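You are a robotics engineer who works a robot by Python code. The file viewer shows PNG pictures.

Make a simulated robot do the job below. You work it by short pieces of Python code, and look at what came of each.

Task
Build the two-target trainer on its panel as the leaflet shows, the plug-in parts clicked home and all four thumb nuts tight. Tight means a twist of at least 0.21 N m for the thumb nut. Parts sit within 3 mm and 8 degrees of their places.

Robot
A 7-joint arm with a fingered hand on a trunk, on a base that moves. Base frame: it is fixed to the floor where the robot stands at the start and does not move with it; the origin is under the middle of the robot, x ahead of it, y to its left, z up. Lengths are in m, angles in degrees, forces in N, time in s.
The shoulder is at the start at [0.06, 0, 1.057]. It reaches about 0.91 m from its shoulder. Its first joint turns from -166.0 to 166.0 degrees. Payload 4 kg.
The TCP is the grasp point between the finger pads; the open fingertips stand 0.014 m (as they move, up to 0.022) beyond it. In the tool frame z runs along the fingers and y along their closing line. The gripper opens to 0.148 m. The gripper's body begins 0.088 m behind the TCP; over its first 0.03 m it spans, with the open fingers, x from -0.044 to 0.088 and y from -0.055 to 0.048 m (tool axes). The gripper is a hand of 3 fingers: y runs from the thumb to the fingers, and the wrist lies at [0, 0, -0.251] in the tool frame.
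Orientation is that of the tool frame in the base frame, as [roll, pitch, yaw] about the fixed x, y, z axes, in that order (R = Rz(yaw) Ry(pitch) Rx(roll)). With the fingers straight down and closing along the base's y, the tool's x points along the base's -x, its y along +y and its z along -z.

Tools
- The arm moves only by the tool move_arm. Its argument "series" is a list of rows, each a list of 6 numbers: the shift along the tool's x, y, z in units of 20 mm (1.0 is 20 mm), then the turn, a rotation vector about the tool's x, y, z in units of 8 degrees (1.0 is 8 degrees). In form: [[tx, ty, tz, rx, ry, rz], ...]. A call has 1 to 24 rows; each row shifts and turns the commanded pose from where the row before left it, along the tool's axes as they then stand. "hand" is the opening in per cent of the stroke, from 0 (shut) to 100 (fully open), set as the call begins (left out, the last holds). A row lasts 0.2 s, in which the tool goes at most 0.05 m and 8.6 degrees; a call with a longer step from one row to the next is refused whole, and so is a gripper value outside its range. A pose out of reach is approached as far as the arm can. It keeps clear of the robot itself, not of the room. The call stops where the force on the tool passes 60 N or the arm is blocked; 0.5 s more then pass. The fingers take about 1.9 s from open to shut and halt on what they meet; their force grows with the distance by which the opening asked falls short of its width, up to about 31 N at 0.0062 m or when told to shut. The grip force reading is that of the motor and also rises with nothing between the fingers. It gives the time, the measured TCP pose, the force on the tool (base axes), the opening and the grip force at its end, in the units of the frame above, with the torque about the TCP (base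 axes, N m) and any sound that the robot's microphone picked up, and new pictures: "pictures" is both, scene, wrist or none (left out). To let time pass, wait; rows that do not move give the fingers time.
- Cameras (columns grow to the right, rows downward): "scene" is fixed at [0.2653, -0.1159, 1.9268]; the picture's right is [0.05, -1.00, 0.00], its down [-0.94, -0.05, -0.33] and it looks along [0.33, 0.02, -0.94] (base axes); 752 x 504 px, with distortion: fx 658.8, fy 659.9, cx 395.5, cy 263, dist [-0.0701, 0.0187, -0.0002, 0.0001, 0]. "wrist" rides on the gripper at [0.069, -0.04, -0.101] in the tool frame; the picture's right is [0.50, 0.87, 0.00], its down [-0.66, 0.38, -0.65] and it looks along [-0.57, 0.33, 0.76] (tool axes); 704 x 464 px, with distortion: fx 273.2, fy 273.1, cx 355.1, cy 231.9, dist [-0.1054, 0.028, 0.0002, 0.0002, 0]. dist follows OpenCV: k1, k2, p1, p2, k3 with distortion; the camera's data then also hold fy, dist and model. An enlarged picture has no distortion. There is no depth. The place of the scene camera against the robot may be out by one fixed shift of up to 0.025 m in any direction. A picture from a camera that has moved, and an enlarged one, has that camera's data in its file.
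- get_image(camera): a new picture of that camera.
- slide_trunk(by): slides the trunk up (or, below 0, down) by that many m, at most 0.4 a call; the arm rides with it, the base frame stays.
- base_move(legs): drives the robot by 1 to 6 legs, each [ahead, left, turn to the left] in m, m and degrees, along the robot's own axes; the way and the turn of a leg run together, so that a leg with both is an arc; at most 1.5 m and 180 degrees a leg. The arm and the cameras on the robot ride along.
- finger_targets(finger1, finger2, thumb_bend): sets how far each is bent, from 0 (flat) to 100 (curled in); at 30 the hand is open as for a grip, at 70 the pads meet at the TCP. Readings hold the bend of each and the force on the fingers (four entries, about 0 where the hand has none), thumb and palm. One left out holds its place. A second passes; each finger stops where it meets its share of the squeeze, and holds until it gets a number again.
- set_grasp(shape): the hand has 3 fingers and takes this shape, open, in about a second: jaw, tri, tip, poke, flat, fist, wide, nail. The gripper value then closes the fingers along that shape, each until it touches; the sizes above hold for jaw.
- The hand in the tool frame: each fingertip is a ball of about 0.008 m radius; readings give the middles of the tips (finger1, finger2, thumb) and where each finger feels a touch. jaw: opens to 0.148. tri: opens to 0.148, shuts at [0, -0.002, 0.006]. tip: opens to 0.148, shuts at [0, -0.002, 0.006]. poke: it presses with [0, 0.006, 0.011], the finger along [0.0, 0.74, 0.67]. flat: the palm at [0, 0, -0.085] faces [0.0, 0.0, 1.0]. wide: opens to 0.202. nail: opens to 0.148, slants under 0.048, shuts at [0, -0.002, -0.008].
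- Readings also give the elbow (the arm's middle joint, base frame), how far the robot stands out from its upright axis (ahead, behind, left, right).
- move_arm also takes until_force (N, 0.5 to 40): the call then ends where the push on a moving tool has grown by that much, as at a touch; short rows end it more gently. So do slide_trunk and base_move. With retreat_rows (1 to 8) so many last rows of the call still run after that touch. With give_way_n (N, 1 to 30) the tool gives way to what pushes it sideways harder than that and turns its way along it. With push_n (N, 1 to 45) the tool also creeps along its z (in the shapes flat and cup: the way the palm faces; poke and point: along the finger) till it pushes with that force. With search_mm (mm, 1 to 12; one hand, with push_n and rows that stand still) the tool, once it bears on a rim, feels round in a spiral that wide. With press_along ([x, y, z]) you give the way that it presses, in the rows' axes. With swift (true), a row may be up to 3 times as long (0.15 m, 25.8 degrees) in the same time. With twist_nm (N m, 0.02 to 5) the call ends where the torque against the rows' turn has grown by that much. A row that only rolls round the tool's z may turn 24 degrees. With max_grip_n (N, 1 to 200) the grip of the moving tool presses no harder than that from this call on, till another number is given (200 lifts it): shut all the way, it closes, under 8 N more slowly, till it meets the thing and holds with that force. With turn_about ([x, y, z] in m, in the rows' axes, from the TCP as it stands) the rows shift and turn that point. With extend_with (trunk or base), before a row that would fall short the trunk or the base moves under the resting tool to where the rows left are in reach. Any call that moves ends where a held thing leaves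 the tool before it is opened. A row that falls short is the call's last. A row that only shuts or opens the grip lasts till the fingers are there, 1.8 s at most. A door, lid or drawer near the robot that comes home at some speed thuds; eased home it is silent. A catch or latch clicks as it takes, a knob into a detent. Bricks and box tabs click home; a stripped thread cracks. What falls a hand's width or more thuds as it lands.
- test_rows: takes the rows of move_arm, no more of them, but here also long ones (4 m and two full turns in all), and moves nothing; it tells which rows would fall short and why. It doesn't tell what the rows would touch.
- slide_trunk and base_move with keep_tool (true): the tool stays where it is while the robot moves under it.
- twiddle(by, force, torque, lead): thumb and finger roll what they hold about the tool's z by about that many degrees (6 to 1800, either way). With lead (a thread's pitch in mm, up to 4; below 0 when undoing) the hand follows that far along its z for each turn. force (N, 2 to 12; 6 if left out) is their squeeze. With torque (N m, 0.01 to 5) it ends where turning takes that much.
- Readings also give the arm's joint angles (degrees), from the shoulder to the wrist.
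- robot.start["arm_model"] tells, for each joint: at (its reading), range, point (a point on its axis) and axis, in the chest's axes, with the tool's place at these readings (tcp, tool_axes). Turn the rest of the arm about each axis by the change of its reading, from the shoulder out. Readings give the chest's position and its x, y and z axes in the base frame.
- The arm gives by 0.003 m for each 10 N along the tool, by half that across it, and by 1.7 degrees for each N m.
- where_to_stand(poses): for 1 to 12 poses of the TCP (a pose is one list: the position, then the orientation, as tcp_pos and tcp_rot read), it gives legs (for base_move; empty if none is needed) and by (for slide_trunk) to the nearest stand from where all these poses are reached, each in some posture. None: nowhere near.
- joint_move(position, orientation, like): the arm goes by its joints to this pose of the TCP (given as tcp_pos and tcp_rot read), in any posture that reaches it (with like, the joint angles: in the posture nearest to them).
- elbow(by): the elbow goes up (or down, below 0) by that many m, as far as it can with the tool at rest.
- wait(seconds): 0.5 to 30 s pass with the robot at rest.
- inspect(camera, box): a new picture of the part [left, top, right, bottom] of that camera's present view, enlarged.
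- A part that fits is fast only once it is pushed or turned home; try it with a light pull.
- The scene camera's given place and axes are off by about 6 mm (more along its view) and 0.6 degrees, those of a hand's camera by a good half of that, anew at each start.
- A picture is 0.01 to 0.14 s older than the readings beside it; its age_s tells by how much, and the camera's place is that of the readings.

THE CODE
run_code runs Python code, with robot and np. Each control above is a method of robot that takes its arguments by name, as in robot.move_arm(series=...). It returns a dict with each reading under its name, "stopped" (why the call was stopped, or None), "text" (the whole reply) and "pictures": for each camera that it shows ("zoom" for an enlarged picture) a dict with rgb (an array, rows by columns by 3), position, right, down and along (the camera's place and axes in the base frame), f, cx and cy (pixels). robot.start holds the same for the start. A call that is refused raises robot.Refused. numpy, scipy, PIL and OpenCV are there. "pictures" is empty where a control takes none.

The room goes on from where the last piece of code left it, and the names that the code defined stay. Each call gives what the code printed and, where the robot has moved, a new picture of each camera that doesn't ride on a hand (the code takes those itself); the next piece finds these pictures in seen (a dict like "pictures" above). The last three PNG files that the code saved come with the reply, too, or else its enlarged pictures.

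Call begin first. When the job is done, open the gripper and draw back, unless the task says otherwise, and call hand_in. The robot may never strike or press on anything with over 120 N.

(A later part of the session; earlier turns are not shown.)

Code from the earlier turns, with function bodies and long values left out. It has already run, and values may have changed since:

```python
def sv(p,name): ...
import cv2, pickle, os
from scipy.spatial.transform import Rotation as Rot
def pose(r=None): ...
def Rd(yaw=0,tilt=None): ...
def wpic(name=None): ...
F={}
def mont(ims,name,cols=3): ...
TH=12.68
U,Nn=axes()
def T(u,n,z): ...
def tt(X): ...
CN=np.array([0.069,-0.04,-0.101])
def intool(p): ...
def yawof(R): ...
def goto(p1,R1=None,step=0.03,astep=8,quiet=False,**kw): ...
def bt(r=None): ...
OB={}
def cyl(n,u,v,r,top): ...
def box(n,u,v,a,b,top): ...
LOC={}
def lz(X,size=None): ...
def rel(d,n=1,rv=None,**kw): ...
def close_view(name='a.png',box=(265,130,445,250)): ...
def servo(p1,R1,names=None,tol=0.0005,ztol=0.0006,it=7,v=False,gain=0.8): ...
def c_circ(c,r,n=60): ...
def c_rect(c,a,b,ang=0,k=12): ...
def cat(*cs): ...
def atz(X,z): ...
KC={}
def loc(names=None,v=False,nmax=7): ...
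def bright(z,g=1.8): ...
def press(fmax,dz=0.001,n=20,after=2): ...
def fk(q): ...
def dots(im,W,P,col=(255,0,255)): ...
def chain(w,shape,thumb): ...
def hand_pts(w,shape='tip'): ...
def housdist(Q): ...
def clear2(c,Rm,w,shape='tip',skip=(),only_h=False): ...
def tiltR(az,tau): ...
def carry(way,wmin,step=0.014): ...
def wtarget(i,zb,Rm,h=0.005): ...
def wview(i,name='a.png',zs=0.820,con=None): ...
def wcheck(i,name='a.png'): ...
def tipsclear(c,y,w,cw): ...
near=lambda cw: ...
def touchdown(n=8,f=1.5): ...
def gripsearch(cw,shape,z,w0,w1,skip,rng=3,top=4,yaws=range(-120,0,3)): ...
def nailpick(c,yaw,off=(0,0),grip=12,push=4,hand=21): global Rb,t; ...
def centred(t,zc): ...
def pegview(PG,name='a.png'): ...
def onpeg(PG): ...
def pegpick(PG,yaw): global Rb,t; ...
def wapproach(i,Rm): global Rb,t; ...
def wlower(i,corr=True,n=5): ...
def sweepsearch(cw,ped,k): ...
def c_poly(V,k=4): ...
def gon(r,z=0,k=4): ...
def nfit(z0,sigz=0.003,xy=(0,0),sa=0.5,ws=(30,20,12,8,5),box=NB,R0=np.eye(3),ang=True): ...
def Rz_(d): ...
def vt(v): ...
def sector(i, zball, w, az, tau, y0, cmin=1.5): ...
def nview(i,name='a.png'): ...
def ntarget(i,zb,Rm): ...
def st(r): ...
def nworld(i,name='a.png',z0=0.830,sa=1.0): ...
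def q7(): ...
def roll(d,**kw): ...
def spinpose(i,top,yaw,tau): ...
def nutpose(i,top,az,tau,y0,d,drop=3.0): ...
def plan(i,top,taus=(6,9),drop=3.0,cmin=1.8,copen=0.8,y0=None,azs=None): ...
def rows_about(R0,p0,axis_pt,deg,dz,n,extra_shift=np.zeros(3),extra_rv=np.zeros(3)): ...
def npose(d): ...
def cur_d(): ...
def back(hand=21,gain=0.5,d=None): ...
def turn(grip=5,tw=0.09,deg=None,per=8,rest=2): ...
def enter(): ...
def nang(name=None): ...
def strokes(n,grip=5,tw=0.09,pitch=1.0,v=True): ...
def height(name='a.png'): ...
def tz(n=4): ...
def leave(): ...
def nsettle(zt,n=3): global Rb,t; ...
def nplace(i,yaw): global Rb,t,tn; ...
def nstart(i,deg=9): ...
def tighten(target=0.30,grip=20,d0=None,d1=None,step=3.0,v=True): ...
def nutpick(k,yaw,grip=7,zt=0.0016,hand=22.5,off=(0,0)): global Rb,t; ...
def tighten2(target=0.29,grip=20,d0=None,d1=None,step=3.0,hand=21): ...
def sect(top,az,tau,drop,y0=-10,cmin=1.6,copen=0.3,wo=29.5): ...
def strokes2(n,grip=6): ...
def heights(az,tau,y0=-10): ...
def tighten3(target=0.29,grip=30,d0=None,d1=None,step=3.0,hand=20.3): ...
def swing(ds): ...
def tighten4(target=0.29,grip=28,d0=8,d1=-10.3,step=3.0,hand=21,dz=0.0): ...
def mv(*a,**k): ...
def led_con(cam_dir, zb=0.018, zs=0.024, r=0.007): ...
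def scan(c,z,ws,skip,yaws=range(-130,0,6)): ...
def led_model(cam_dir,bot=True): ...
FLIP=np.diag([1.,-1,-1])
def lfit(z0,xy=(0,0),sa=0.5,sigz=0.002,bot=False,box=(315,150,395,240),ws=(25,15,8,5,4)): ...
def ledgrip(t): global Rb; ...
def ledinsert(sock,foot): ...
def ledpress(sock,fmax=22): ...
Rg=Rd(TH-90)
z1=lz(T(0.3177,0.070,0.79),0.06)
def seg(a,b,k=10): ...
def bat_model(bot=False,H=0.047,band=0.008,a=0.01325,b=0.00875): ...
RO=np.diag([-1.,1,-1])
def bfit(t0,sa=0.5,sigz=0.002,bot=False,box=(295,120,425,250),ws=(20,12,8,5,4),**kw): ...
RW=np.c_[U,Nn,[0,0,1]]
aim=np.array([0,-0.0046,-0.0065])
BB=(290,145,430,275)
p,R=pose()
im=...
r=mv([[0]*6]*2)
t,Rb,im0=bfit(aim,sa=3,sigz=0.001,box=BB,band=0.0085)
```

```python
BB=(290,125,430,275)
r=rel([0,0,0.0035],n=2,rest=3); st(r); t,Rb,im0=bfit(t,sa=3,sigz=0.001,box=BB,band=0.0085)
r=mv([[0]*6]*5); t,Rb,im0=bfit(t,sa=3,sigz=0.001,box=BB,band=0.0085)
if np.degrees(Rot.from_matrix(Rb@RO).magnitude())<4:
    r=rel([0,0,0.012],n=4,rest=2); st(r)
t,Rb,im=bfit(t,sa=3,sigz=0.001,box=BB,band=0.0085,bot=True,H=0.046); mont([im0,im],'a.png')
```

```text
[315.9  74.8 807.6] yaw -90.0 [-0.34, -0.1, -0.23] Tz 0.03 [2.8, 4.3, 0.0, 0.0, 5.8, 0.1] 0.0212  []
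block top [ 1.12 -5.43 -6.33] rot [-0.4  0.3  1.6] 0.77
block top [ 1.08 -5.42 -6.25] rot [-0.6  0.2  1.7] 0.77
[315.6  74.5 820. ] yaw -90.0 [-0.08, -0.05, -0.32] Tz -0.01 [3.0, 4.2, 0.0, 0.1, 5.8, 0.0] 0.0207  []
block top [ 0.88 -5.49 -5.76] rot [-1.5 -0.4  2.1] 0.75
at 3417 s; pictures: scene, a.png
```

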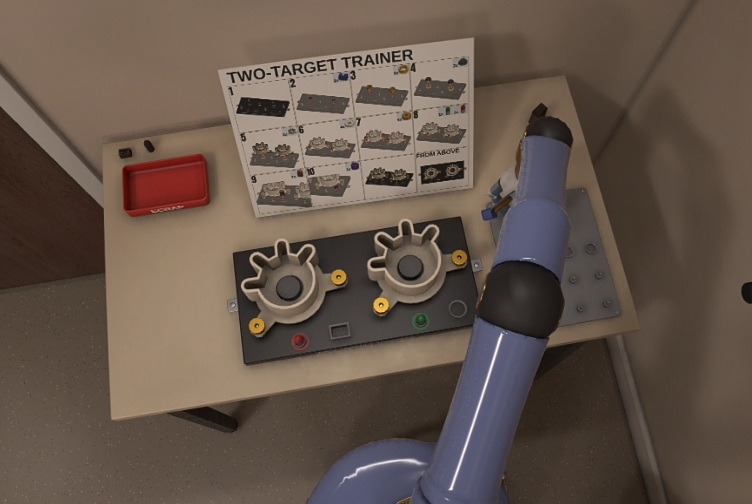

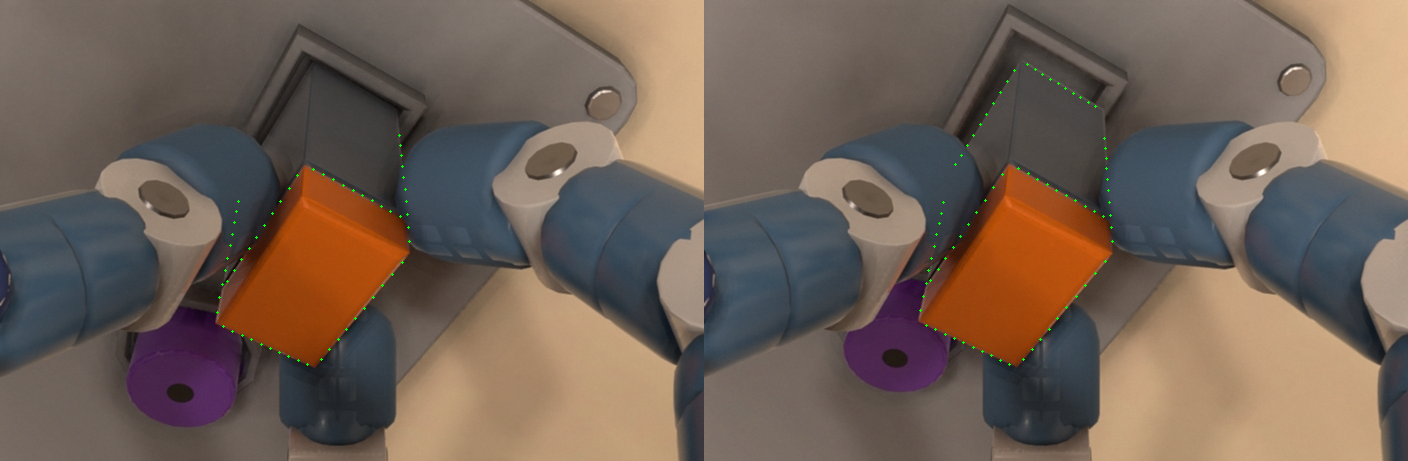

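```python
OB.pop('orange')
carry([(317,74,855,-90),(312,40,885,-90),(300,-30,885,-90),(270,-90,885,-90),(200,-112,885,-90),(130,-112,885,-90),(60,-112,885,-90),(0,-100,885,-90),(-32.6,-84,882,-90),(-32.6,-84,862,-90)],0.016,step=0.016)
loc(v=True); t,Rb,im=bfit(t,sa=3,sigz=0.001,box=BB,band=0.0085,bot=True,H=0.046)
z=lz(F['rect'],0.06); im2=bright(z,1.7).copy(); dots(im2,z,c_rect(F['rect'],0.035,0.026)[0],(0,255,0)); mont([im,im2],'a.png'); wpic('w.png')
```

```text
t=3429.3 T=[-29.3 -84.4 859.7] yaw-TH=-90.0 tilt=(-0.4,-0.0) F=(0.3,0.9,0.0) Tq=[-0.01, 0.01, -0.02] w=0.0204 g=4.0 q7=16.1 stop=None | touch: [[0.0118, 0.0051, 0.0067], [-0.0132, 0.0035, 0.0067], [-0.0002, -0.0136, 0.0059]]
loc [-28.66 -83.07 860.31] yaw -89.94 tilt -0.39 -0.08 ['rect:0.17', 'red:0.50', 'green:0.61'] d [ 0.4 -0.7  1.5]
block top [ 0.84 -5.32 -5.65] rot [-0.9  0.5  2.2] 0.76
at 3429 s; pictures: scene, a.png, w.png
```

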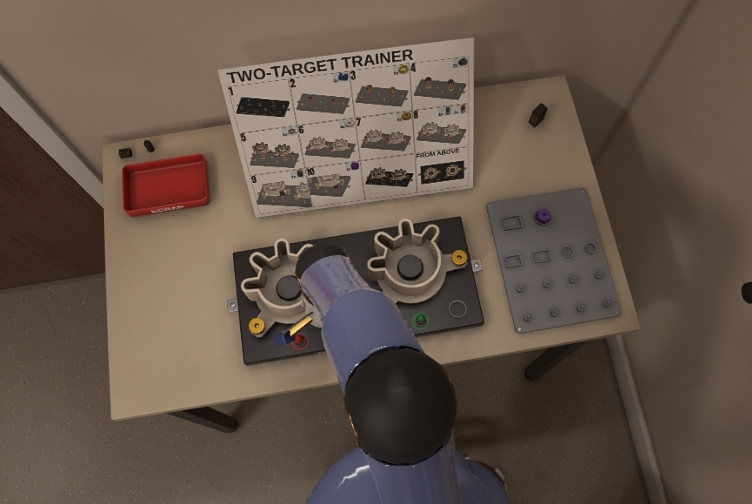

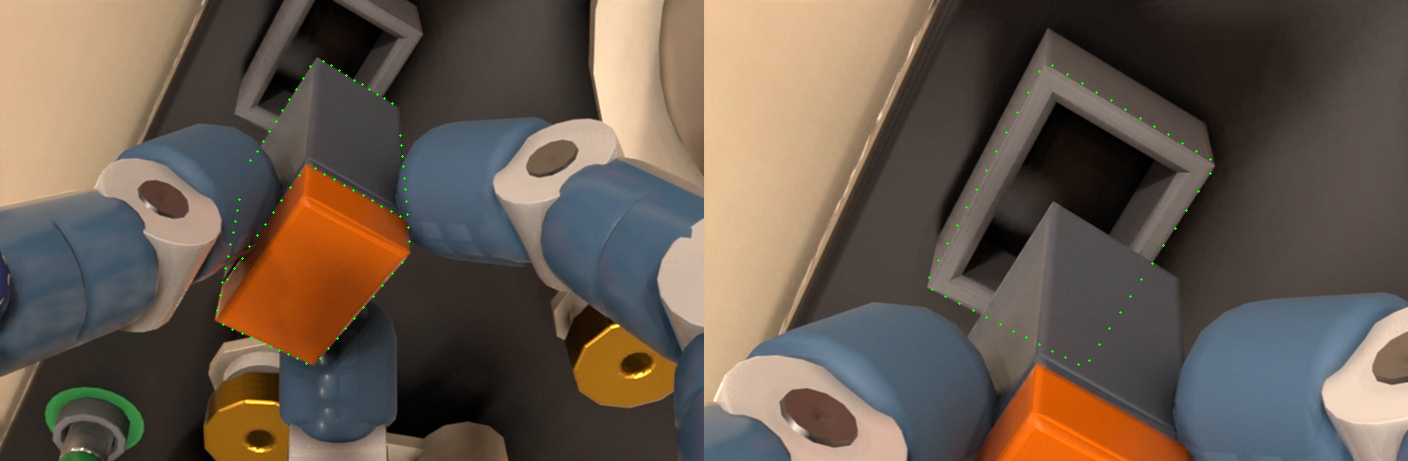

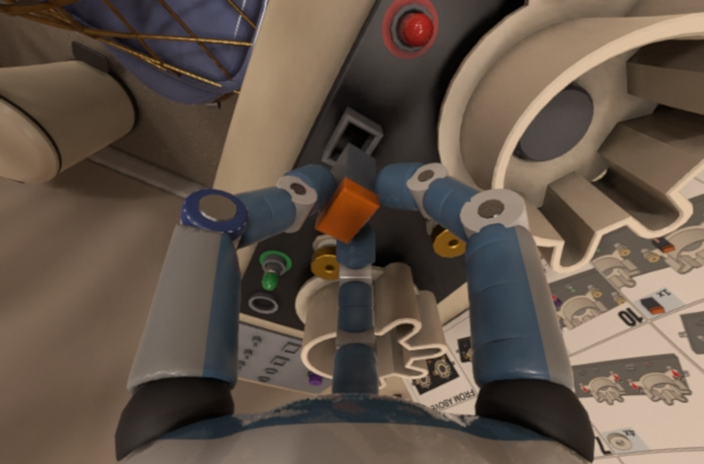

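```python
def rect_con(a,b): return cat(*[seg(p_,q_,14) for p_,q_ in (((a,-b,0),(a,b,0)),((a,b,0),(-a,b,0)),((-a,b,0),(-a,-b,0)),((-a,-b,0),(a,-b,0)))])
im2=bright(z,1.7).copy()
for a_,b_,zz in ((0.0175,0.013,0.796),(0.0175,0.0135,0.7955),(0.0178,0.0133,0.7955),(0.014,0.0095,0.7935),(0.0142,0.0097,0.793)):
    tc,Rc_,q=fitpose2(z,rect_con(a_,b_),atz(F['rect'],zz),RW,sig=(0.001,0.001,0.0005,0.1,0.1,0.5),ws=(8,5,3)); print(a_,b_,np.round(tt(tc)*1000,2),Rot.from_matrix(Rc_@RW.T).as_rotvec(degrees=True).round(1),round(q,2))
dots(im2,z,rect_con(a_,b_)[0]@Rc_.T+tc,(0,255,0))
sv(cv2.resize(im2,None,fx=1.8,fy=1.8,interpolation=cv2.INTER_CUBIC),'a.png')
Rt=RW@Rb.T; footb=t+Rb@np.array([0,0,-0.046]); print(np.round(footb*1000,2), yawof(Rt)-TH, np.degrees(vt(Rt[:,2])[:2]))
print([clear2(tt(atz(F['rect'],z_)-Rt@footb)*1000,Rt,w_,skip=('rect',)) for z_ in (0.8,0.79,0.78) for w_ in (23,33)])
```

```text
0.0175 0.013 [-32.05 -87.87 795.  ] [0. 0. 0.] 0.66
0.0175 0.0135 [-32.03 -89.1  794.95] [0.  0.  0.1] 0.57
0.0178 0.0133 [-32.29 -88.82 796.95] [-0.  -0.  -0.1] 0.54
0.014 0.0095 [-31.47 -87.46 792.81] [0. 0. 0.] 0.52
0.0142 0.0097 [-32.5  -88.47 793.94] [ 0.  -0.  -0.2] 0.7
[ 1.19 -4.62 40.34] -87.80094527649783 [ 0.4674 -0.853 ]
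[(13.4, 'housing'), (10.1, 'housing'), (9.4, 'housing'), (6.6, 'housing'), (5.9, 'housing'), (3.0, 'housing')]
at 3429 s; pictures: a.png
```

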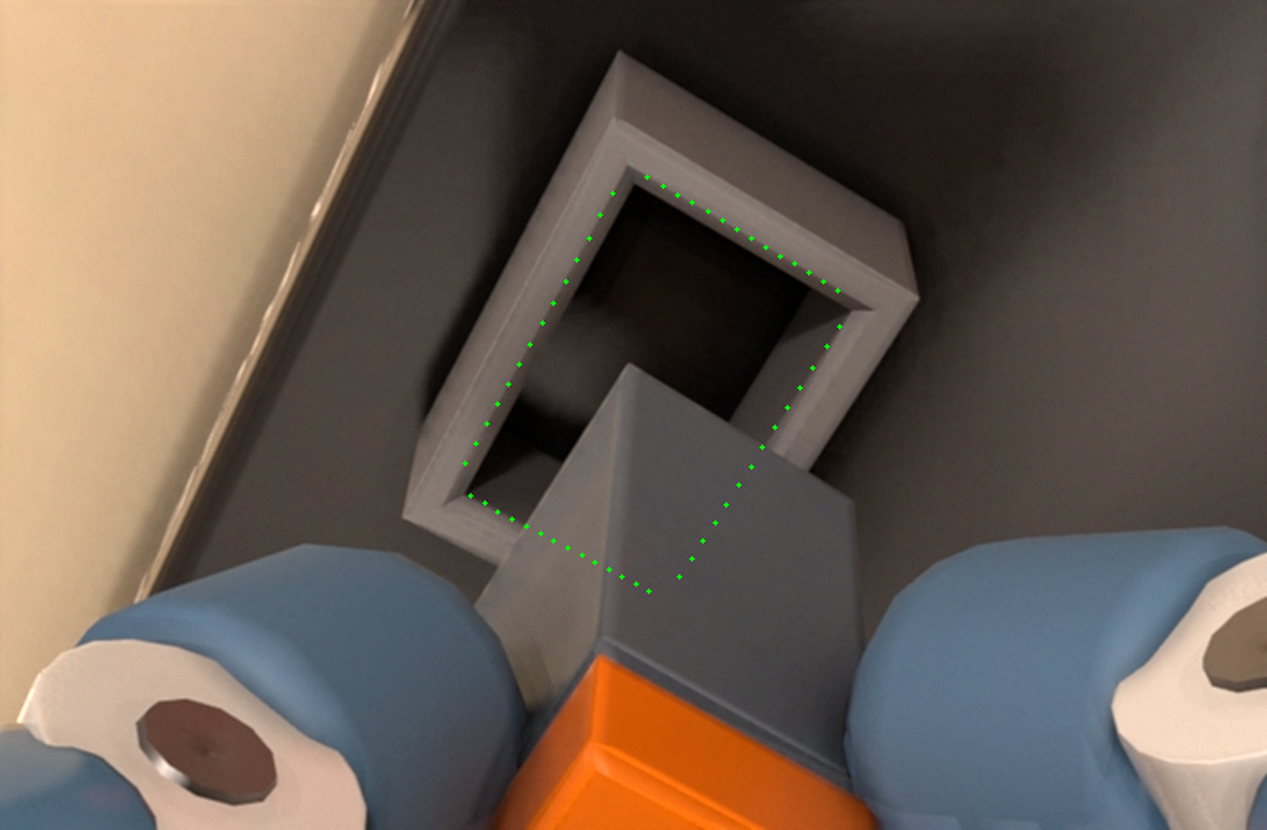

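```python
Rt=Rd(TH-87.9)@Rot.from_rotvec([0,0,0]).as_matrix(); Rt=RW@Rb.T
cS=T(-0.0325,-0.0883,0.799); pt=cS-Rt@footb
r=rel(atz(pt,0.848)-LOC['p'],n=4,rest=1,rv=Rot.from_matrix(Rt@LOC['R'].T).as_rotvec(),until_force=2); servo(atz(pt,0.848),Rt,it=2)
rel([0,0,pt[2]-0.848],n=3,rest=1,until_force=2); servo(pt,Rt,it=3,tol=0.0004)
t,Rb,im=bfit(t,sa=3,sigz=0.001,box=BB,band=0.0085,bot=True,H=0.046)
z=lz(F['rect'],0.05); im2=bright(z,1.7).copy(); dots(im2,z,c_rect(F['rect'],0.035,0.026)[0],(0,255,0)); dots(im2,z,c_rect(cS,0.0265,0.0175)[0])
sv(cv2.resize(im2,None,fx=1.8,fy=1.8,interpolation=cv2.INTER_CUBIC),'a.png')
```

```text
servo 1 [-0.3   0.61 -0.49] ang 0.27 ['rect:0.18', 'red:0.64', 'lug3:0.17', 'green:0.55', 'buzz:0.70']
servo 2 [-0.62  0.25 -0.45] ang 0.22 ['rect:0.19', 'red:0.63', 'lug3:0.18', 'green:0.53', 'buzz:0.61']
block top [ 0.98 -5.18 -5.67] rot [-0.   0.   2.2] 0.82
at 3434 s; pictures: scene, a.png
```

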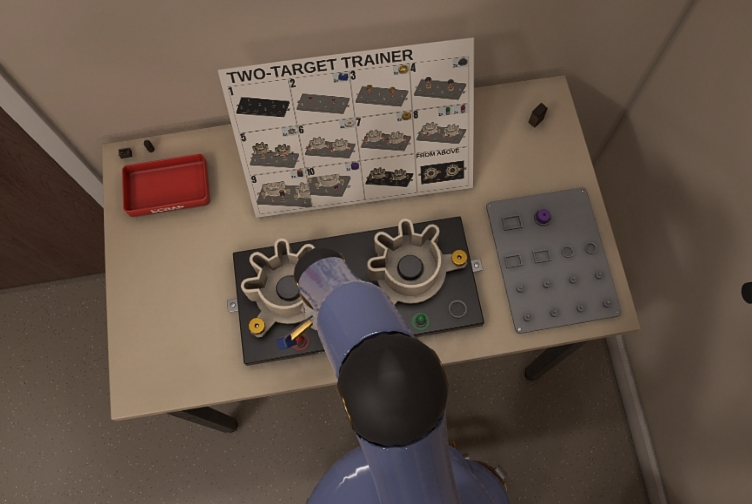

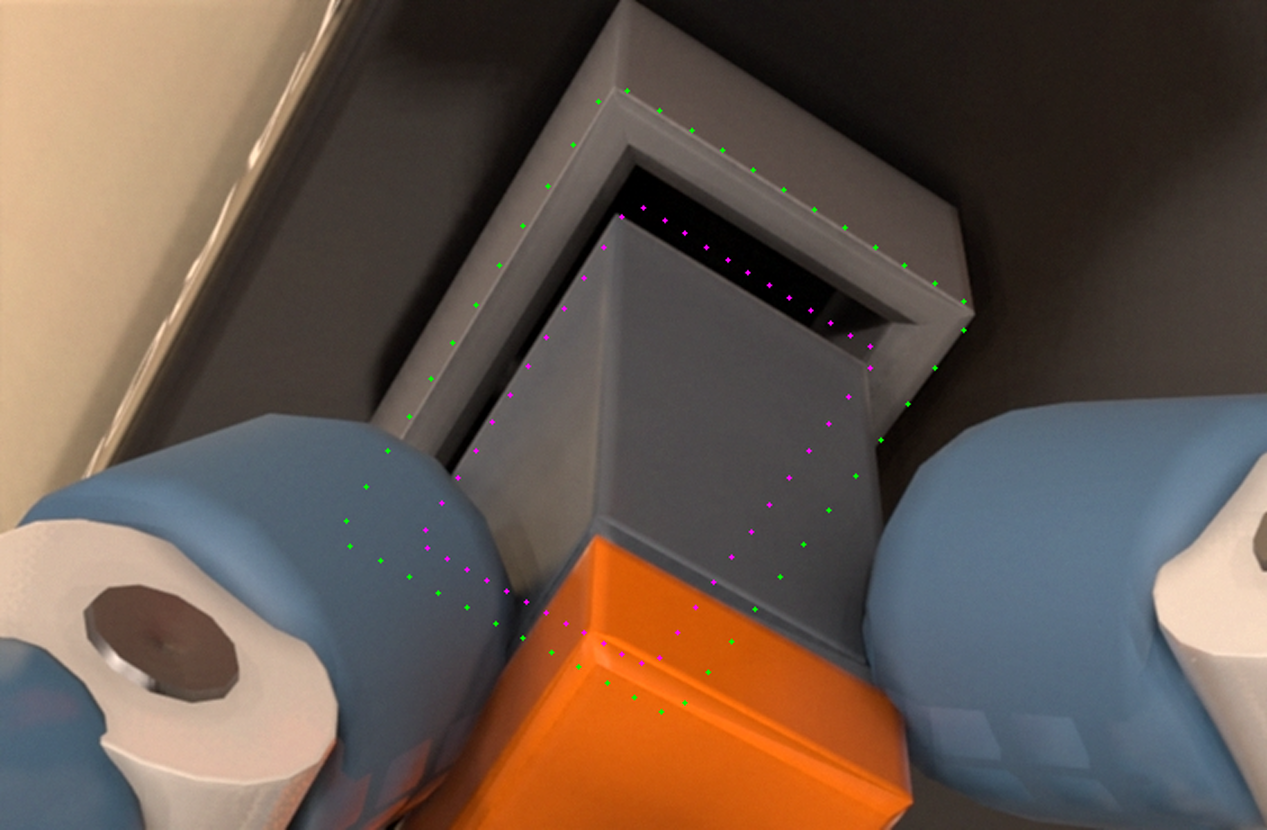

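```python
rel(-0.0007*U+0.0007*Nn+np.array([0,0,-0.001]),rest=1)
r=press(2.5,n=20,after=0); loc(v=True); t,Rb,im=bfit(t,sa=3,sigz=0.002,box=BB,band=0.0085)
print('top',np.round(tt(LOC['p']+LOC['R']@t)*1000,1),r['finger forces']); sv(im,'a.png')
```

```text
838.1 [0.41, -0.08, -0.45] []
836.7 [-0.2, 0.19, -0.64] []
834.0 [-0.23, -0.27, -0.43] []
834.0 [-0.07, -0.51, -0.35] []
833.1 [-0.21, -0.12, -0.32] []
831.2 [0.22, -0.21, -0.25] []
830.1 [-0.75, 0.16, -0.49] []
829.7 [-0.09, -0.57, -0.86] []
828.8 [-0.29, -0.34, -0.27] []
828.0 [-0.11, 0.6, -0.35] []
827.1 [-0.07, 0.56, -0.45] []
825.4 [-0.11, 0.93, -0.24] []
825.0 [-0.51, 0.57, -0.24] []
824.5 [0.03, 0.09, -0.34] []
823.7 [-0.07, 0.81, -0.52] []
822.1 [-0.18, -0.52, -0.38] []
821.9 [-0.61, 0.54, 0.35] []
821.4 [-0.37, 0.75, -0.05] []
   !! 3448.4 heard: snap
821.3 [-1.41, 1.59, 2.28] ['heard: snap']
loc [-31.81 -82.76 820.29] yaw -87.90 tilt 0.31 -0.63 ['red:0.64', 'rect:0.15', 'lug3:0.22', 'green:0.50', 'buzz:0.40'] d [-0.  -1.1  0.4]
block top [ 1.11 -5.4  -5.97] rot [ 0.7 -0.5  3.2] 0.67
top [-32.7 -88.1 826.3] [4.3, 5.0, 0.1, 0.1, 8.0, 0.0]
at 3448 s; pictures: scene, a.png
```

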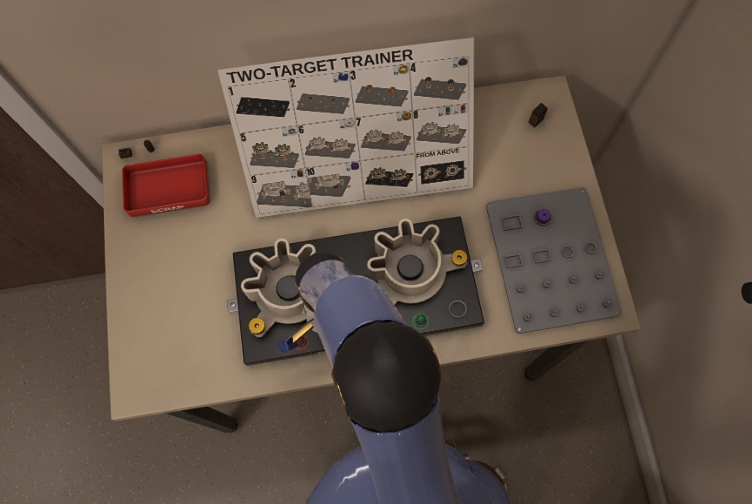

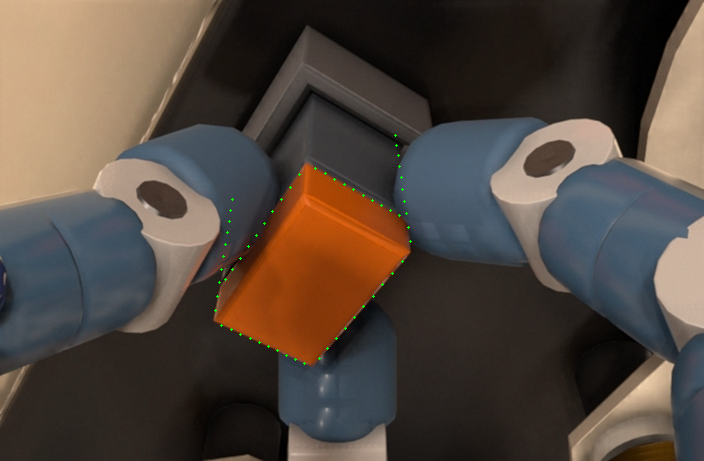

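```python
r=mv([[0]*6]*4,hand=24); st(r)
if max(r['finger forces'])>1: r=mv([[0]*6]*3,hand=27); st(r)
r=rel([0,0,0.03],n=6,rest=1); st(r); loc(); t,Rb,im=bfit((0.001,-0.0054,0.024),box=(295,105,425,225),band=0.0085,sa=1.5); print('top',np.round(tt(LOC['p']+LOC['R']@t)*1000,1), Rot.from_matrix(LOC['R']@Rb@RW.T).as_rotvec(degrees=True).round(1)); sv(im,'b.png')
box('block',-32.6,-88.2,27,17.5,826.5); KC.pop('rect',None)
p,R=pose(); goto(atz(p,0.89),Rd(TH-88),quiet=True)
Rg=Rd(TH-58); mv([[0]*6]*2,hand=25)
goto(T(0.1797,-0.0821,0.89),Rg,quiet=True); goto(T(0.1797,-0.0821,0.85),Rg,quiet=True); loc(v=True); zS=lz(F['buzz'],0.05)
goto(T(0.1797,-0.0821,0.89),Rg,quiet=True); goto(T(0.3779,0.0702,0.88),Rg,quiet=True); goto(T(0.3779,0.0702,0.83),Rg,quiet=True); loc(v=True)
z1=lz(T(0.3779,0.0702,0.774),0.045); im=bright(z1,1.7).copy()
dots(im,z1,c_circ(T(0.3779,0.0702,0.7814),0.012)[0],(0,255,0)); dots(im,z1,c_circ(T(0.3779,0.0702,0.7687),0.0165)[0],(255,255,0))
im2=bright(zS,1.7).copy(); dots(im2,zS,c_circ(F['buzz'],0.0165)[0],(255,255,0)); dots(im2,zS,c_circ(atz(F['buzz'],0.784),0.0128)[0],(0,255,0))
mont([im,im2],'a.png')
print(hand_pts(22,'tip')[np.argsort(-hand_pts(22,'tip')[:,2]-hand_pts(22,'tip')[:,3])[:6]])
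```

```text
[-31.8 -82.2 820.8] yaw -87.8 [-0.23, 0.46, 0.43] Tz 0.01 [0.0, 0.0, 0.0, 0.0, 0.0, 0.0] 0.0368  []
[-32.9 -81.5 851.6] yaw -87.8 [0.6, -0.4, 0.6] Tz 0.0 [0.1, 0.0, 0.0, 0.1, 0.0, 0.0] 0.0368  []
block top [ 1.69 -6.07 22.92] rot [-1.   0.6  2.4] 0.87
top [-33.1 -88.5 827.2] [ 0.4 -0.3 -0.2]
loc [182.09 -80.57 849.79] yaw -58.00 tilt 0.01 -0.20 ['buzz:0.74', 'green:0.49', 'lug3:0.51', 'lug4:0.27', 'pd10:0.23', 'nest1:0.49'] d [0.2 0.4 0. ]
loc [378.63  73.24 829.21] yaw -57.83 tilt 0.25 0.11 ['nest:0.41', 'pu:0.74', 'pd03:0.21', 'scrBL:0.36', 'scrBR:0.29'] d [ 1.2  0.9 -0.8]
[[ 16.4545   9.5      6.5      8.5   ]
 [-16.4545   9.5      6.5      8.5   ]
 [ -0.     -19.       6.5      8.5   ]
 [-18.0468  10.4193   4.8324   8.5556]
 [ 18.0468  10.4193   4.8324   8.5556]
 [ -0.     -20.3209   4.2889   8.5556]]
at 3461 s; pictures: scene, b.png, a.png
```

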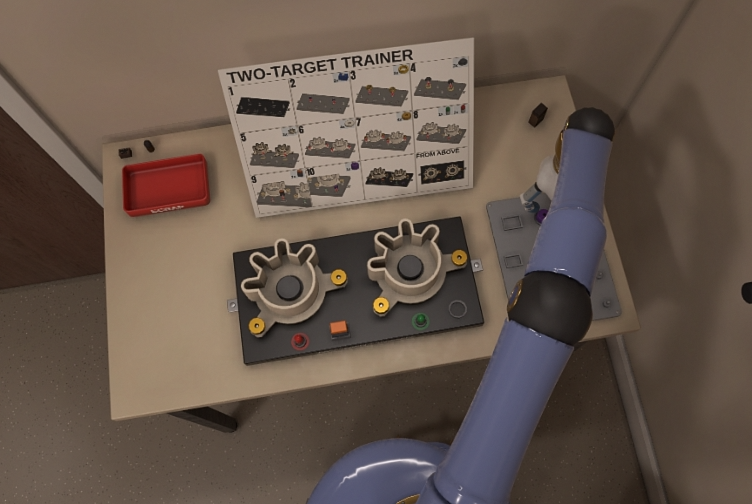

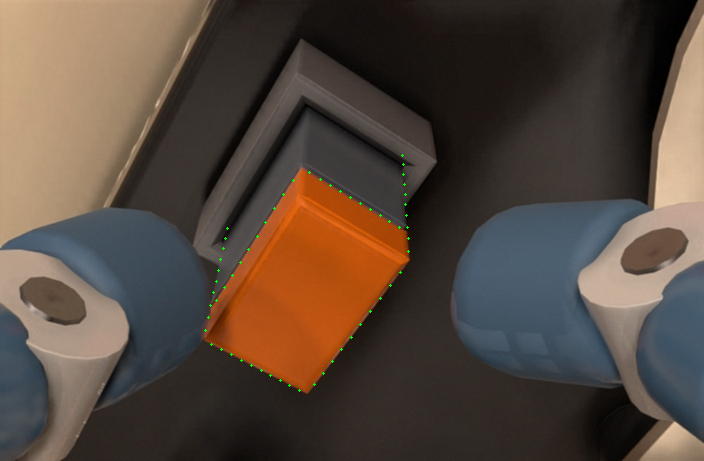

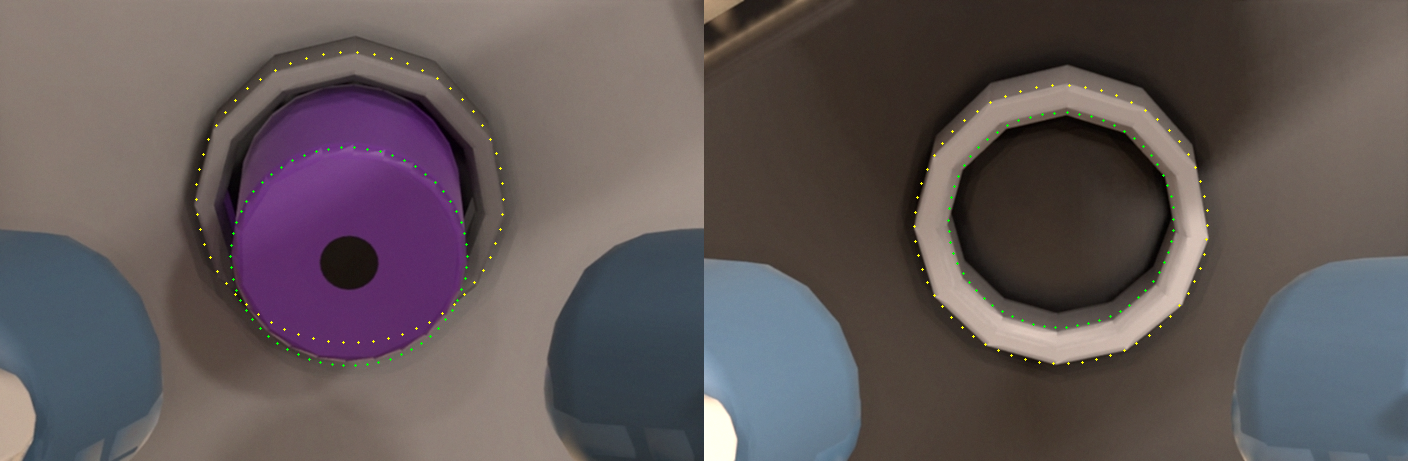

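```python
def buz_model(cam,bot=False,H=0.017,r=0.0118):
    a=np.linspace(0,2*np.pi,48,endpoint=False); E=np.c_[np.cos(a),np.sin(a),0*a]; Tg=np.c_[-np.sin(a),np.cos(a),0*a]
    S=[(r*E+[0,0,-0.0003],Tg),(0.003*E[::2],Tg[::2])]
    h=cam.copy(); h[2]=0; h/=np.linalg.norm(h); s=np.cross([0,0,1.],h)
    if bot:
        m=E@h>0.6; S.append((0.012*E[m]+[0,0,-H],Tg[m]))
    return cat(*S)
def zfit(t0,sa=0.5,sigz=0.002,bot=False,box=(305,150,405,245),ws=(25,15,8,5,4)):
    z=intool(close_view(None,box)); im=bright(z,1.6).copy(); con=buz_model(FLIP@(CN-np.array(t0)),bot)
    t,R,q=fitpose2(z,con,np.array(t0,float),FLIP,sig=(0.003,0.003,sigz,sa,sa,0.01),ws=ws); dots(im,z,con[0]@R.T+t,(0,255,0))
    print('buzzer top',np.round(t*1000,2),'axis',np.degrees(R[:2,2]).round(1),round(q,2)); return t,R,im
cB=T(0.3779,0.0702,0.7812); mv([[0]*6]*2,hand=23)
rel(atz(cB,0.806)-LOC['p'],n=4,rest=1,until_force=2); servo(atz(cB,0.806),Rg,it=2)
t,Rb,im=zfit((0,0,0.025),box=(305,125,405,220)); print('top z',(LOC['p']+LOC['R']@t)[2])
aim=np.array([0.0003,-0.0005,0.0024]); p,R=pose()
r=rel(R@(t-aim-[0,0,0.008]),n=3,rest=1,until_force=2); t,Rb,im=zfit(aim+[0,0,0.008]); loc(); print('top z',(LOC['p']+LOC['R']@t)[2])
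r=rel(R@(t-aim),n=3,rest=2,until_force=2); t,Rb,im=zfit(aim); st(r); loc(v=True); sv(im,'a.png')
```

```text
servo 1 [-0.02  0.05  0.07] ang 0.28 ['nest:0.44', 'pu:0.65', 'pd03:0.18', 'scrBL:0.35', 'scrBR:0.22']
buzzer top [-0.39  0.18 25.17] axis [-0.7  0.6] 0.57
top z 0.7807605690425387
buzzer top [ 1.93 -2.09  8.85] axis [-0.6  0.5] 0.58
top z 0.7819348693745687
buzzer top [0.74 0.58 2.13] axis [-0.8  0.3] 0.58
[376.4  69.3 785.3] yaw -57.9 [-0.06, -0.14, -0.52] Tz -0.02 [0.0, 0.1, 0.0, 0.0, 0.0, 0.0] 0.0332  []
loc [378.5   69.33 784.3 ] yaw -57.90 tilt 0.12 0.13 ['nest:0.39', 'pu:0.66', 'scrBL:0.32', 'scrBR:0.23'] d [1.  0.6 0.8]
at 3466 s; pictures: scene, a.png
```

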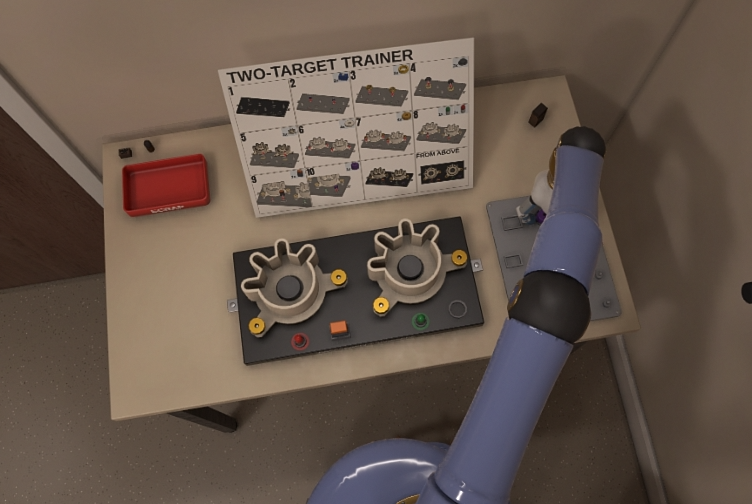

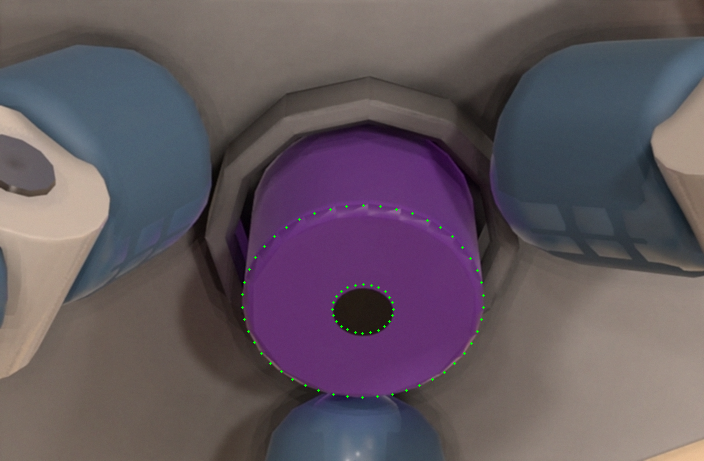

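```python
p,R=pose(); r=rel(R@np.array([0.0003,0.0008,0.0004]),rest=2); st(r)
r=mv([[0]*6]*5,hand=0,max_grip_n=5); r=mv([[0]*6]*2); bt(r); print(r['finger forces'])
t,Rb,im0=zfit(aim,sa=3,sigz=0.001)
r=rel([0,0,0.003],n=2,rest=3); bt(r); t,Rb,im0=zfit(aim,sa=3,sigz=0.001)
r=rel([0,0,0.012],n=4,rest=2); bt(r); t,Rb,im=zfit(aim,sa=3,sigz=0.001,bot=True); mont([im0,im],'a.png')
```

```text
[375.6  68.9 784.9] yaw -57.9 [-0.04, -0.02, 0.32] Tz -0.03 [0.0, 0.0, 0.1, 0.1, 0.1, 0.1] 0.0332  []
t=3468.6 T=[375.6  69.1 784.9] yaw-TH=-57.9 tilt=(0.3,0.2) F=(0.1,0.2,1.6) Tq=[-0.02, 0.02, -0.01] w=0.0208 g=5.3 q7=-60.1 stop=None | mean force: [0.76, 0.09, 0.6] | touch: [[0.01, 0.0071, 0.0062], [-0.012, 0.0064, 0.0083], [-0.0002, -0.0124, 0.0061]]
[4.5, 5.6, 0.1, 0.0, 5.0, 0.0]
buzzer top [-0.25  0.4   1.72] axis [-3.   1.7] 0.75
t=3469.7 T=[376.2  68.8 787.2] yaw-TH=-57.9 tilt=(0.3,0.1) F=(0.7,0.1,0.0) Tq=[0.0, -0.01, -0.03] w=0.0206 g=5.2 q7=-60.1 stop=None | mean force: [0.79, -0.67, -0.18] | touch: [[0.0099, 0.0063, 0.0046], [-0.01, 0.0061, 0.0054], [0.0008, -0.0109, 0.0061]]
buzzer top [-0.29  0.26  1.84] axis [-1.4  1.8] 0.68
t=3471.0 T=[375.3  67.5 799.7] yaw-TH=-57.9 tilt=(0.3,0.2) F=(0.0,0.1,0.7) Tq=[0.01, -0.03, 0.01] w=0.0206 g=4.7 q7=-60.1 stop=None | mean force: [-0.13, 0.14, 0.11] | touch: [[0.0106, 0.0058, 0.0059], [-0.0112, 0.006, 0.0063], [0.0003, -0.0117, 0.0057]]
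buzzer top [-1.51  0.99  3.67] axis [-0.5  0.4] 0.68
at 3471 s; pictures: scene, a.png
```

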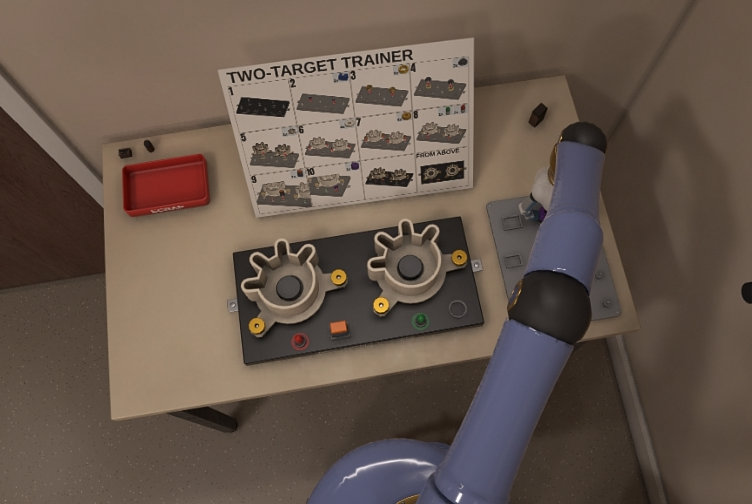

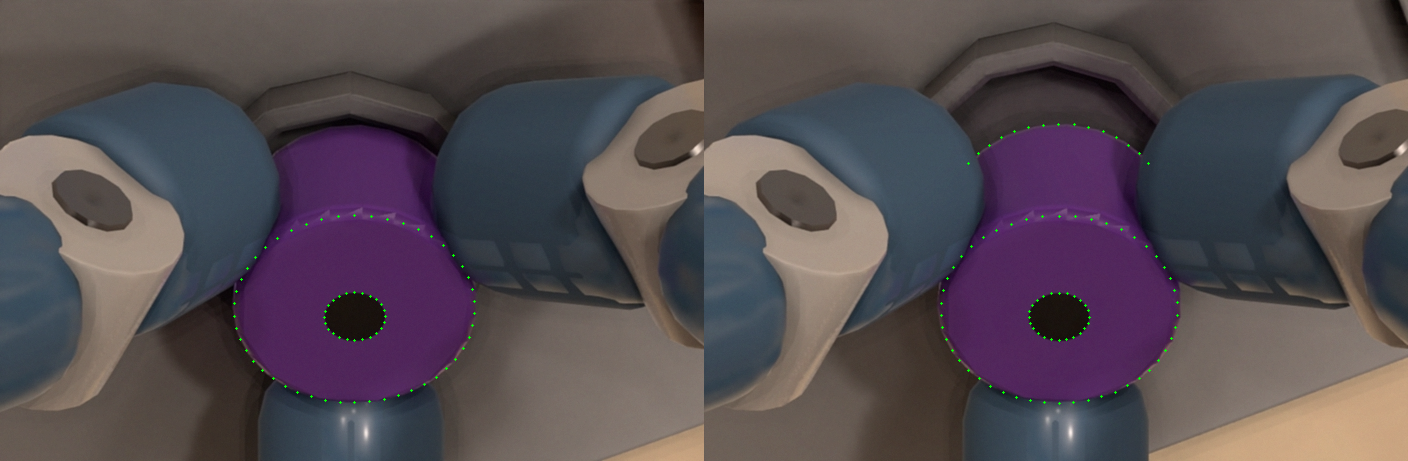

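```python
OB.pop('pu'); KC.pop('pu',None)
carry([(376,66,835,-58),(360,30,865,-58),(320,-30,875,-58),(260,-75,875,-58),(200,-85,872,-58),(179.7,-82.1,860,-58),(179.7,-82.1,830,-58)],0.017)
t,Rb,im=zfit((-0.0006,0.0004,0.0023),sa=2,sigz=0.0004,bot=True)
foot=np.array([t[0],t[1],t[2]+0.017]); pt=atz(F['buzz'],0.7895)-Rg@foot
print([clear2(tt(atz(pt,z_))*1000,Rg,w_,skip=('buzz','panel')) for z_ in (0.81,0.80) for w_ in (22,32)])
servo(atz(pt,0.828),Rg,it=2); rel([0,0,pt[2]-0.828],n=4,rest=1,until_force=2); servo(pt,Rg,it=3,tol=0.0004)
z=lz(F['buzz'],0.045); im2=bright(z,1.6).copy(); dots(im2,z,c_circ(F['buzz'],0.0165)[0],(255,255,0)); dots(im2,z,c_circ(atz(F['buzz'],0.7895),0.012)[0],(0,255,0)); mont([im,im2],'a.png')
```

```text
t=3480.1 T=[179.1 -85.  830.2] yaw-TH=-57.9 tilt=(-0.1,-0.1) F=(1.2,0.2,-0.2) Tq=[0.0, 0.0, -0.01] w=0.0206 g=5.1 q7=-44.4 stop=None | touch: [[0.0099, 0.0058, 0.006], [-0.0111, 0.0059, 0.0057], [-0.0004, -0.0106, 0.0059]]
buzzer top [-1.15  0.83  3.19] axis [ 0.1 -0.3] 0.69
[(17.4, 'lampG'), (13.4, 'lampG'), (13.1, 'lampG'), (9.5, 'lampG')]
servo 1 [-0.79 -0.73  0.3 ] ang 0.19 ['green:0.45', 'buzz:0.26', 'lug3:0.54', 'lug4:0.32', 'pd10:0.15', 'pd11:0.30', 'nest1:0.36']
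servo 2 [-0.38 -0.72 -0.57] ang 0.11 ['green:0.44', 'buzz:0.12', 'lug3:0.45', 'lug4:0.30', 'pd10:0.22', 'pd11:0.24', 'nest1:0.28']
at 3484 s; pictures: scene, a.png
```

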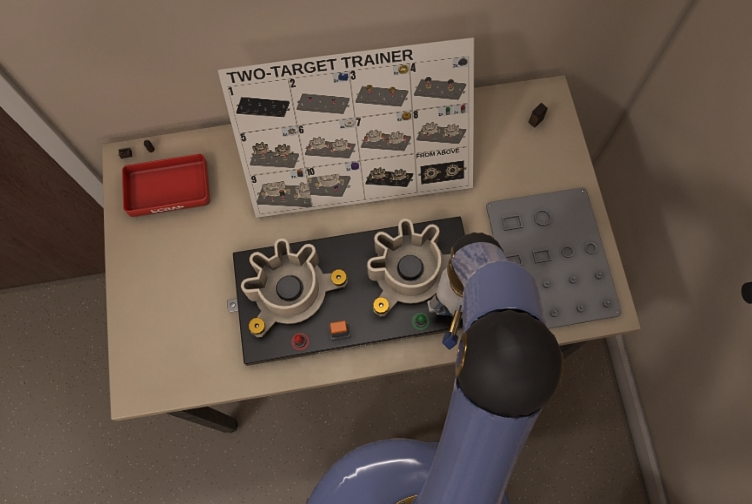

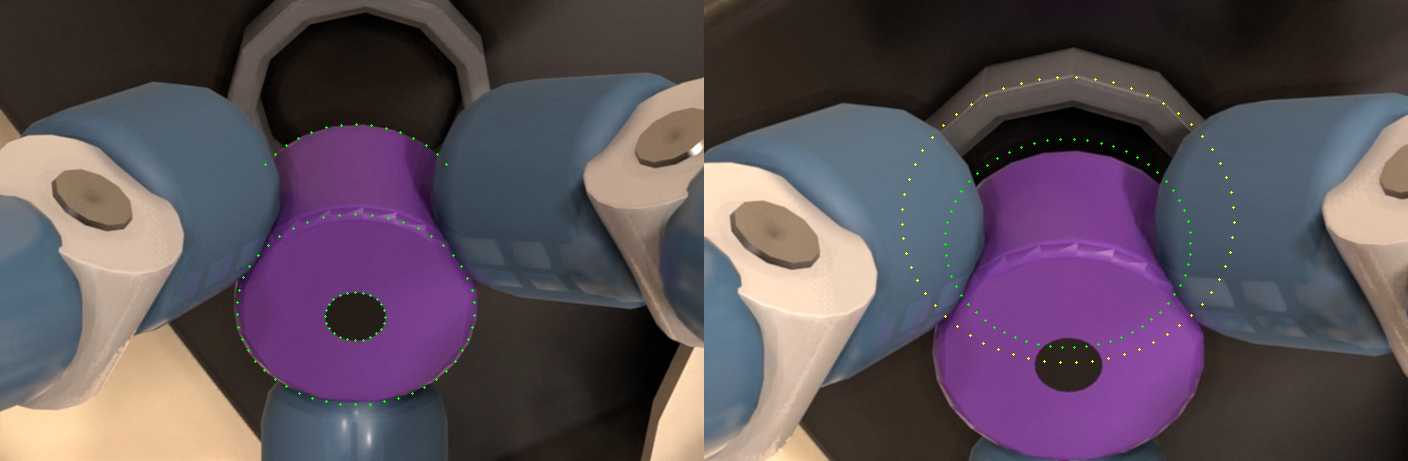

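```python
rel(-0.0004*U-0.0007*Nn+np.array([0,0,-0.001]),rest=1)
r=press(2.5,n=10,after=0); loc(v=True); t,Rb,im=zfit(t,sa=3,sigz=0.001)
print('top',np.round(tt(LOC['p']+LOC['R']@t)*1000,1),r['finger forces']); sv(im,'a.png')
```

```text
808.1 [0.51, -0.18, -0.11] []
806.7 [-0.36, -0.31, -0.12] []
806.1 [0.12, 0.1, -0.15] []
806.1 [0.01, 0.05, 0.73] []
803.6 [-0.14, -0.01, -0.04] []
803.3 [0.05, -0.34, -0.25] []
801.4 [0.77, -0.56, 2.57] []
loc [179.42 -82.88 802.14] yaw -57.84 tilt -0.04 0.21 ['green:0.58', 'lug3:0.39', 'lug4:0.32', 'pd10:0.20', 'pd11:0.19', 'nest1:0.42'] d [-0.   0.7 -0.5]
buzzer top [ 0.08 -0.11  1.33] axis [-2.7  0.5] 0.79
top [179.4 -83.  800.8] [4.2, 7.7, 0.0, 0.1, 4.7, 0.1]
at 3490 s; pictures: scene, a.png
```

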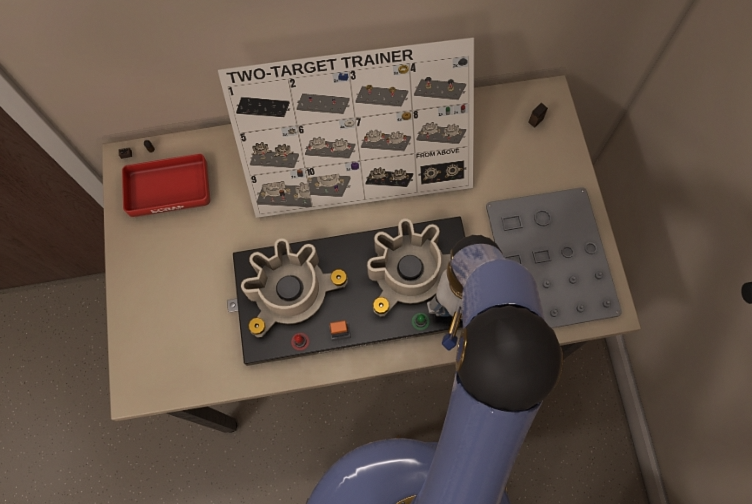

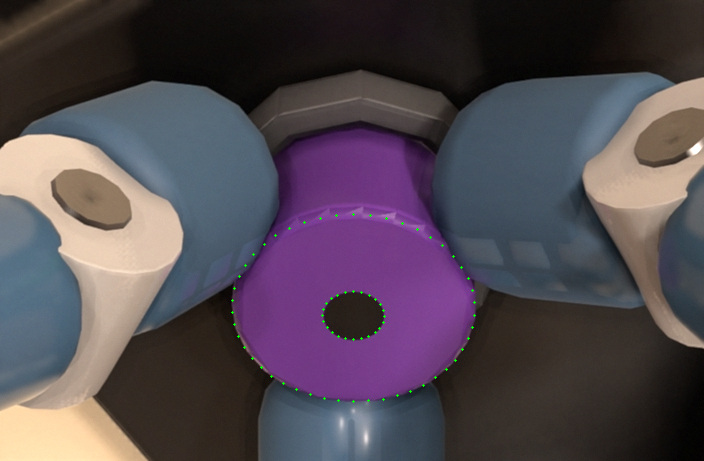

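```python
r=mv([[0]*6]*4,hand=22); st(r)
r=rel([0,0,0.022],n=5,rest=1); st(r); servo(atz(F['buzz'],0.824),Rg,it=2)
t,Rb,im0=zfit((0,0,0.026),box=(305,122,405,217),sa=2); w=LOC['p']+LOC['R']@t; print('top',np.round(tt(w)*1000,1))
sv(im0,'a.png')
if w[2]<0.8015:
    r=mv([[0]*6]*5,hand=0,max_grip_n=8); st(r); rel([0,0,-0.005],n=2,rest=1,until_force=2)
    r=press(15,n=16,after=1); st(r)
    r=rel([0,0,0.011],n=3,rest=1); mv([[0]*6]*3,hand=22); servo(atz(F['buzz'],0.824),Rg,it=2)
    t,Rb,im=zfit((0,0,0.026),box=(305,122,405,217),sa=2); w=LOC['p']+LOC['R']@t; print('top',np.round(tt(w)*1000,1)); mont([im0,im],'a.png')
```

```text
[178.5 -82.8 801.6] yaw -57.8 [0.3, -0.19, 1.24] Tz -0.01 [0.1, 0.0, 0.1, 0.0, 0.0, 0.1] 0.031  []
[178.6 -84.9 823.1] yaw -57.9 [0.7, 0.8, -0.9] Tz -0.01 [0.0, 0.0, 0.0, 0.0, 0.1, 0.0] 0.031  []
servo 1 [ 0.09 -0.13 -0.18] ang 0.17 ['green:0.41', 'buzz:0.38', 'lug3:0.46', 'lug4:0.36', 'pd00:0.29', 'pd11:0.23', 'nest1:0.35']
buzzer top [ 0.75 -0.53 26.17] axis [-1.5  1.4] 0.83
top [179.2 -82.7 798. ]
[178.6 -81.2 825.1] yaw -57.8 [0.09, 0.12, -0.11] Tz 0.0 [0.1, 0.1, 0.0, 0.0, 0.1, 0.0] 0.0002  []
817.8 [-0.37, 0.31, 0.2] []
817.9 [-0.27, -0.3, 0.04] []
816.2 [0.03, 0.07, -0.05] []
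815.9 [-0.21, 0.06, -0.11] []
815.3 [0.2, 0.13, -0.24] []
   !! 3500.4 heard: snap
814.3 [0.1, -0.34, 1.48] ['heard: snap']
814.2 [0.54, 1.29, 3.67] []
[178.2 -80.1 814.2] yaw -57.8 [0.54, 1.29, 3.67] Tz 0.02 [0.1, 0.0, 0.1, 0.1, 0.0, 0.1] 0.0002  []
servo 1 [ 0.15 -0.4   0.22] ang 0.15 ['green:0.50', 'buzz:0.42', 'lug3:0.50', 'lug4:0.34', 'pd00:0.32', 'pd11:0.25', 'nest1:0.37']
buzzer top [ 0.44 -0.7  25.63] axis [-1.7  1.2] 0.83
top [179.5 -82.5 798.1]
at 3504 s; pictures: scene, a.png
```

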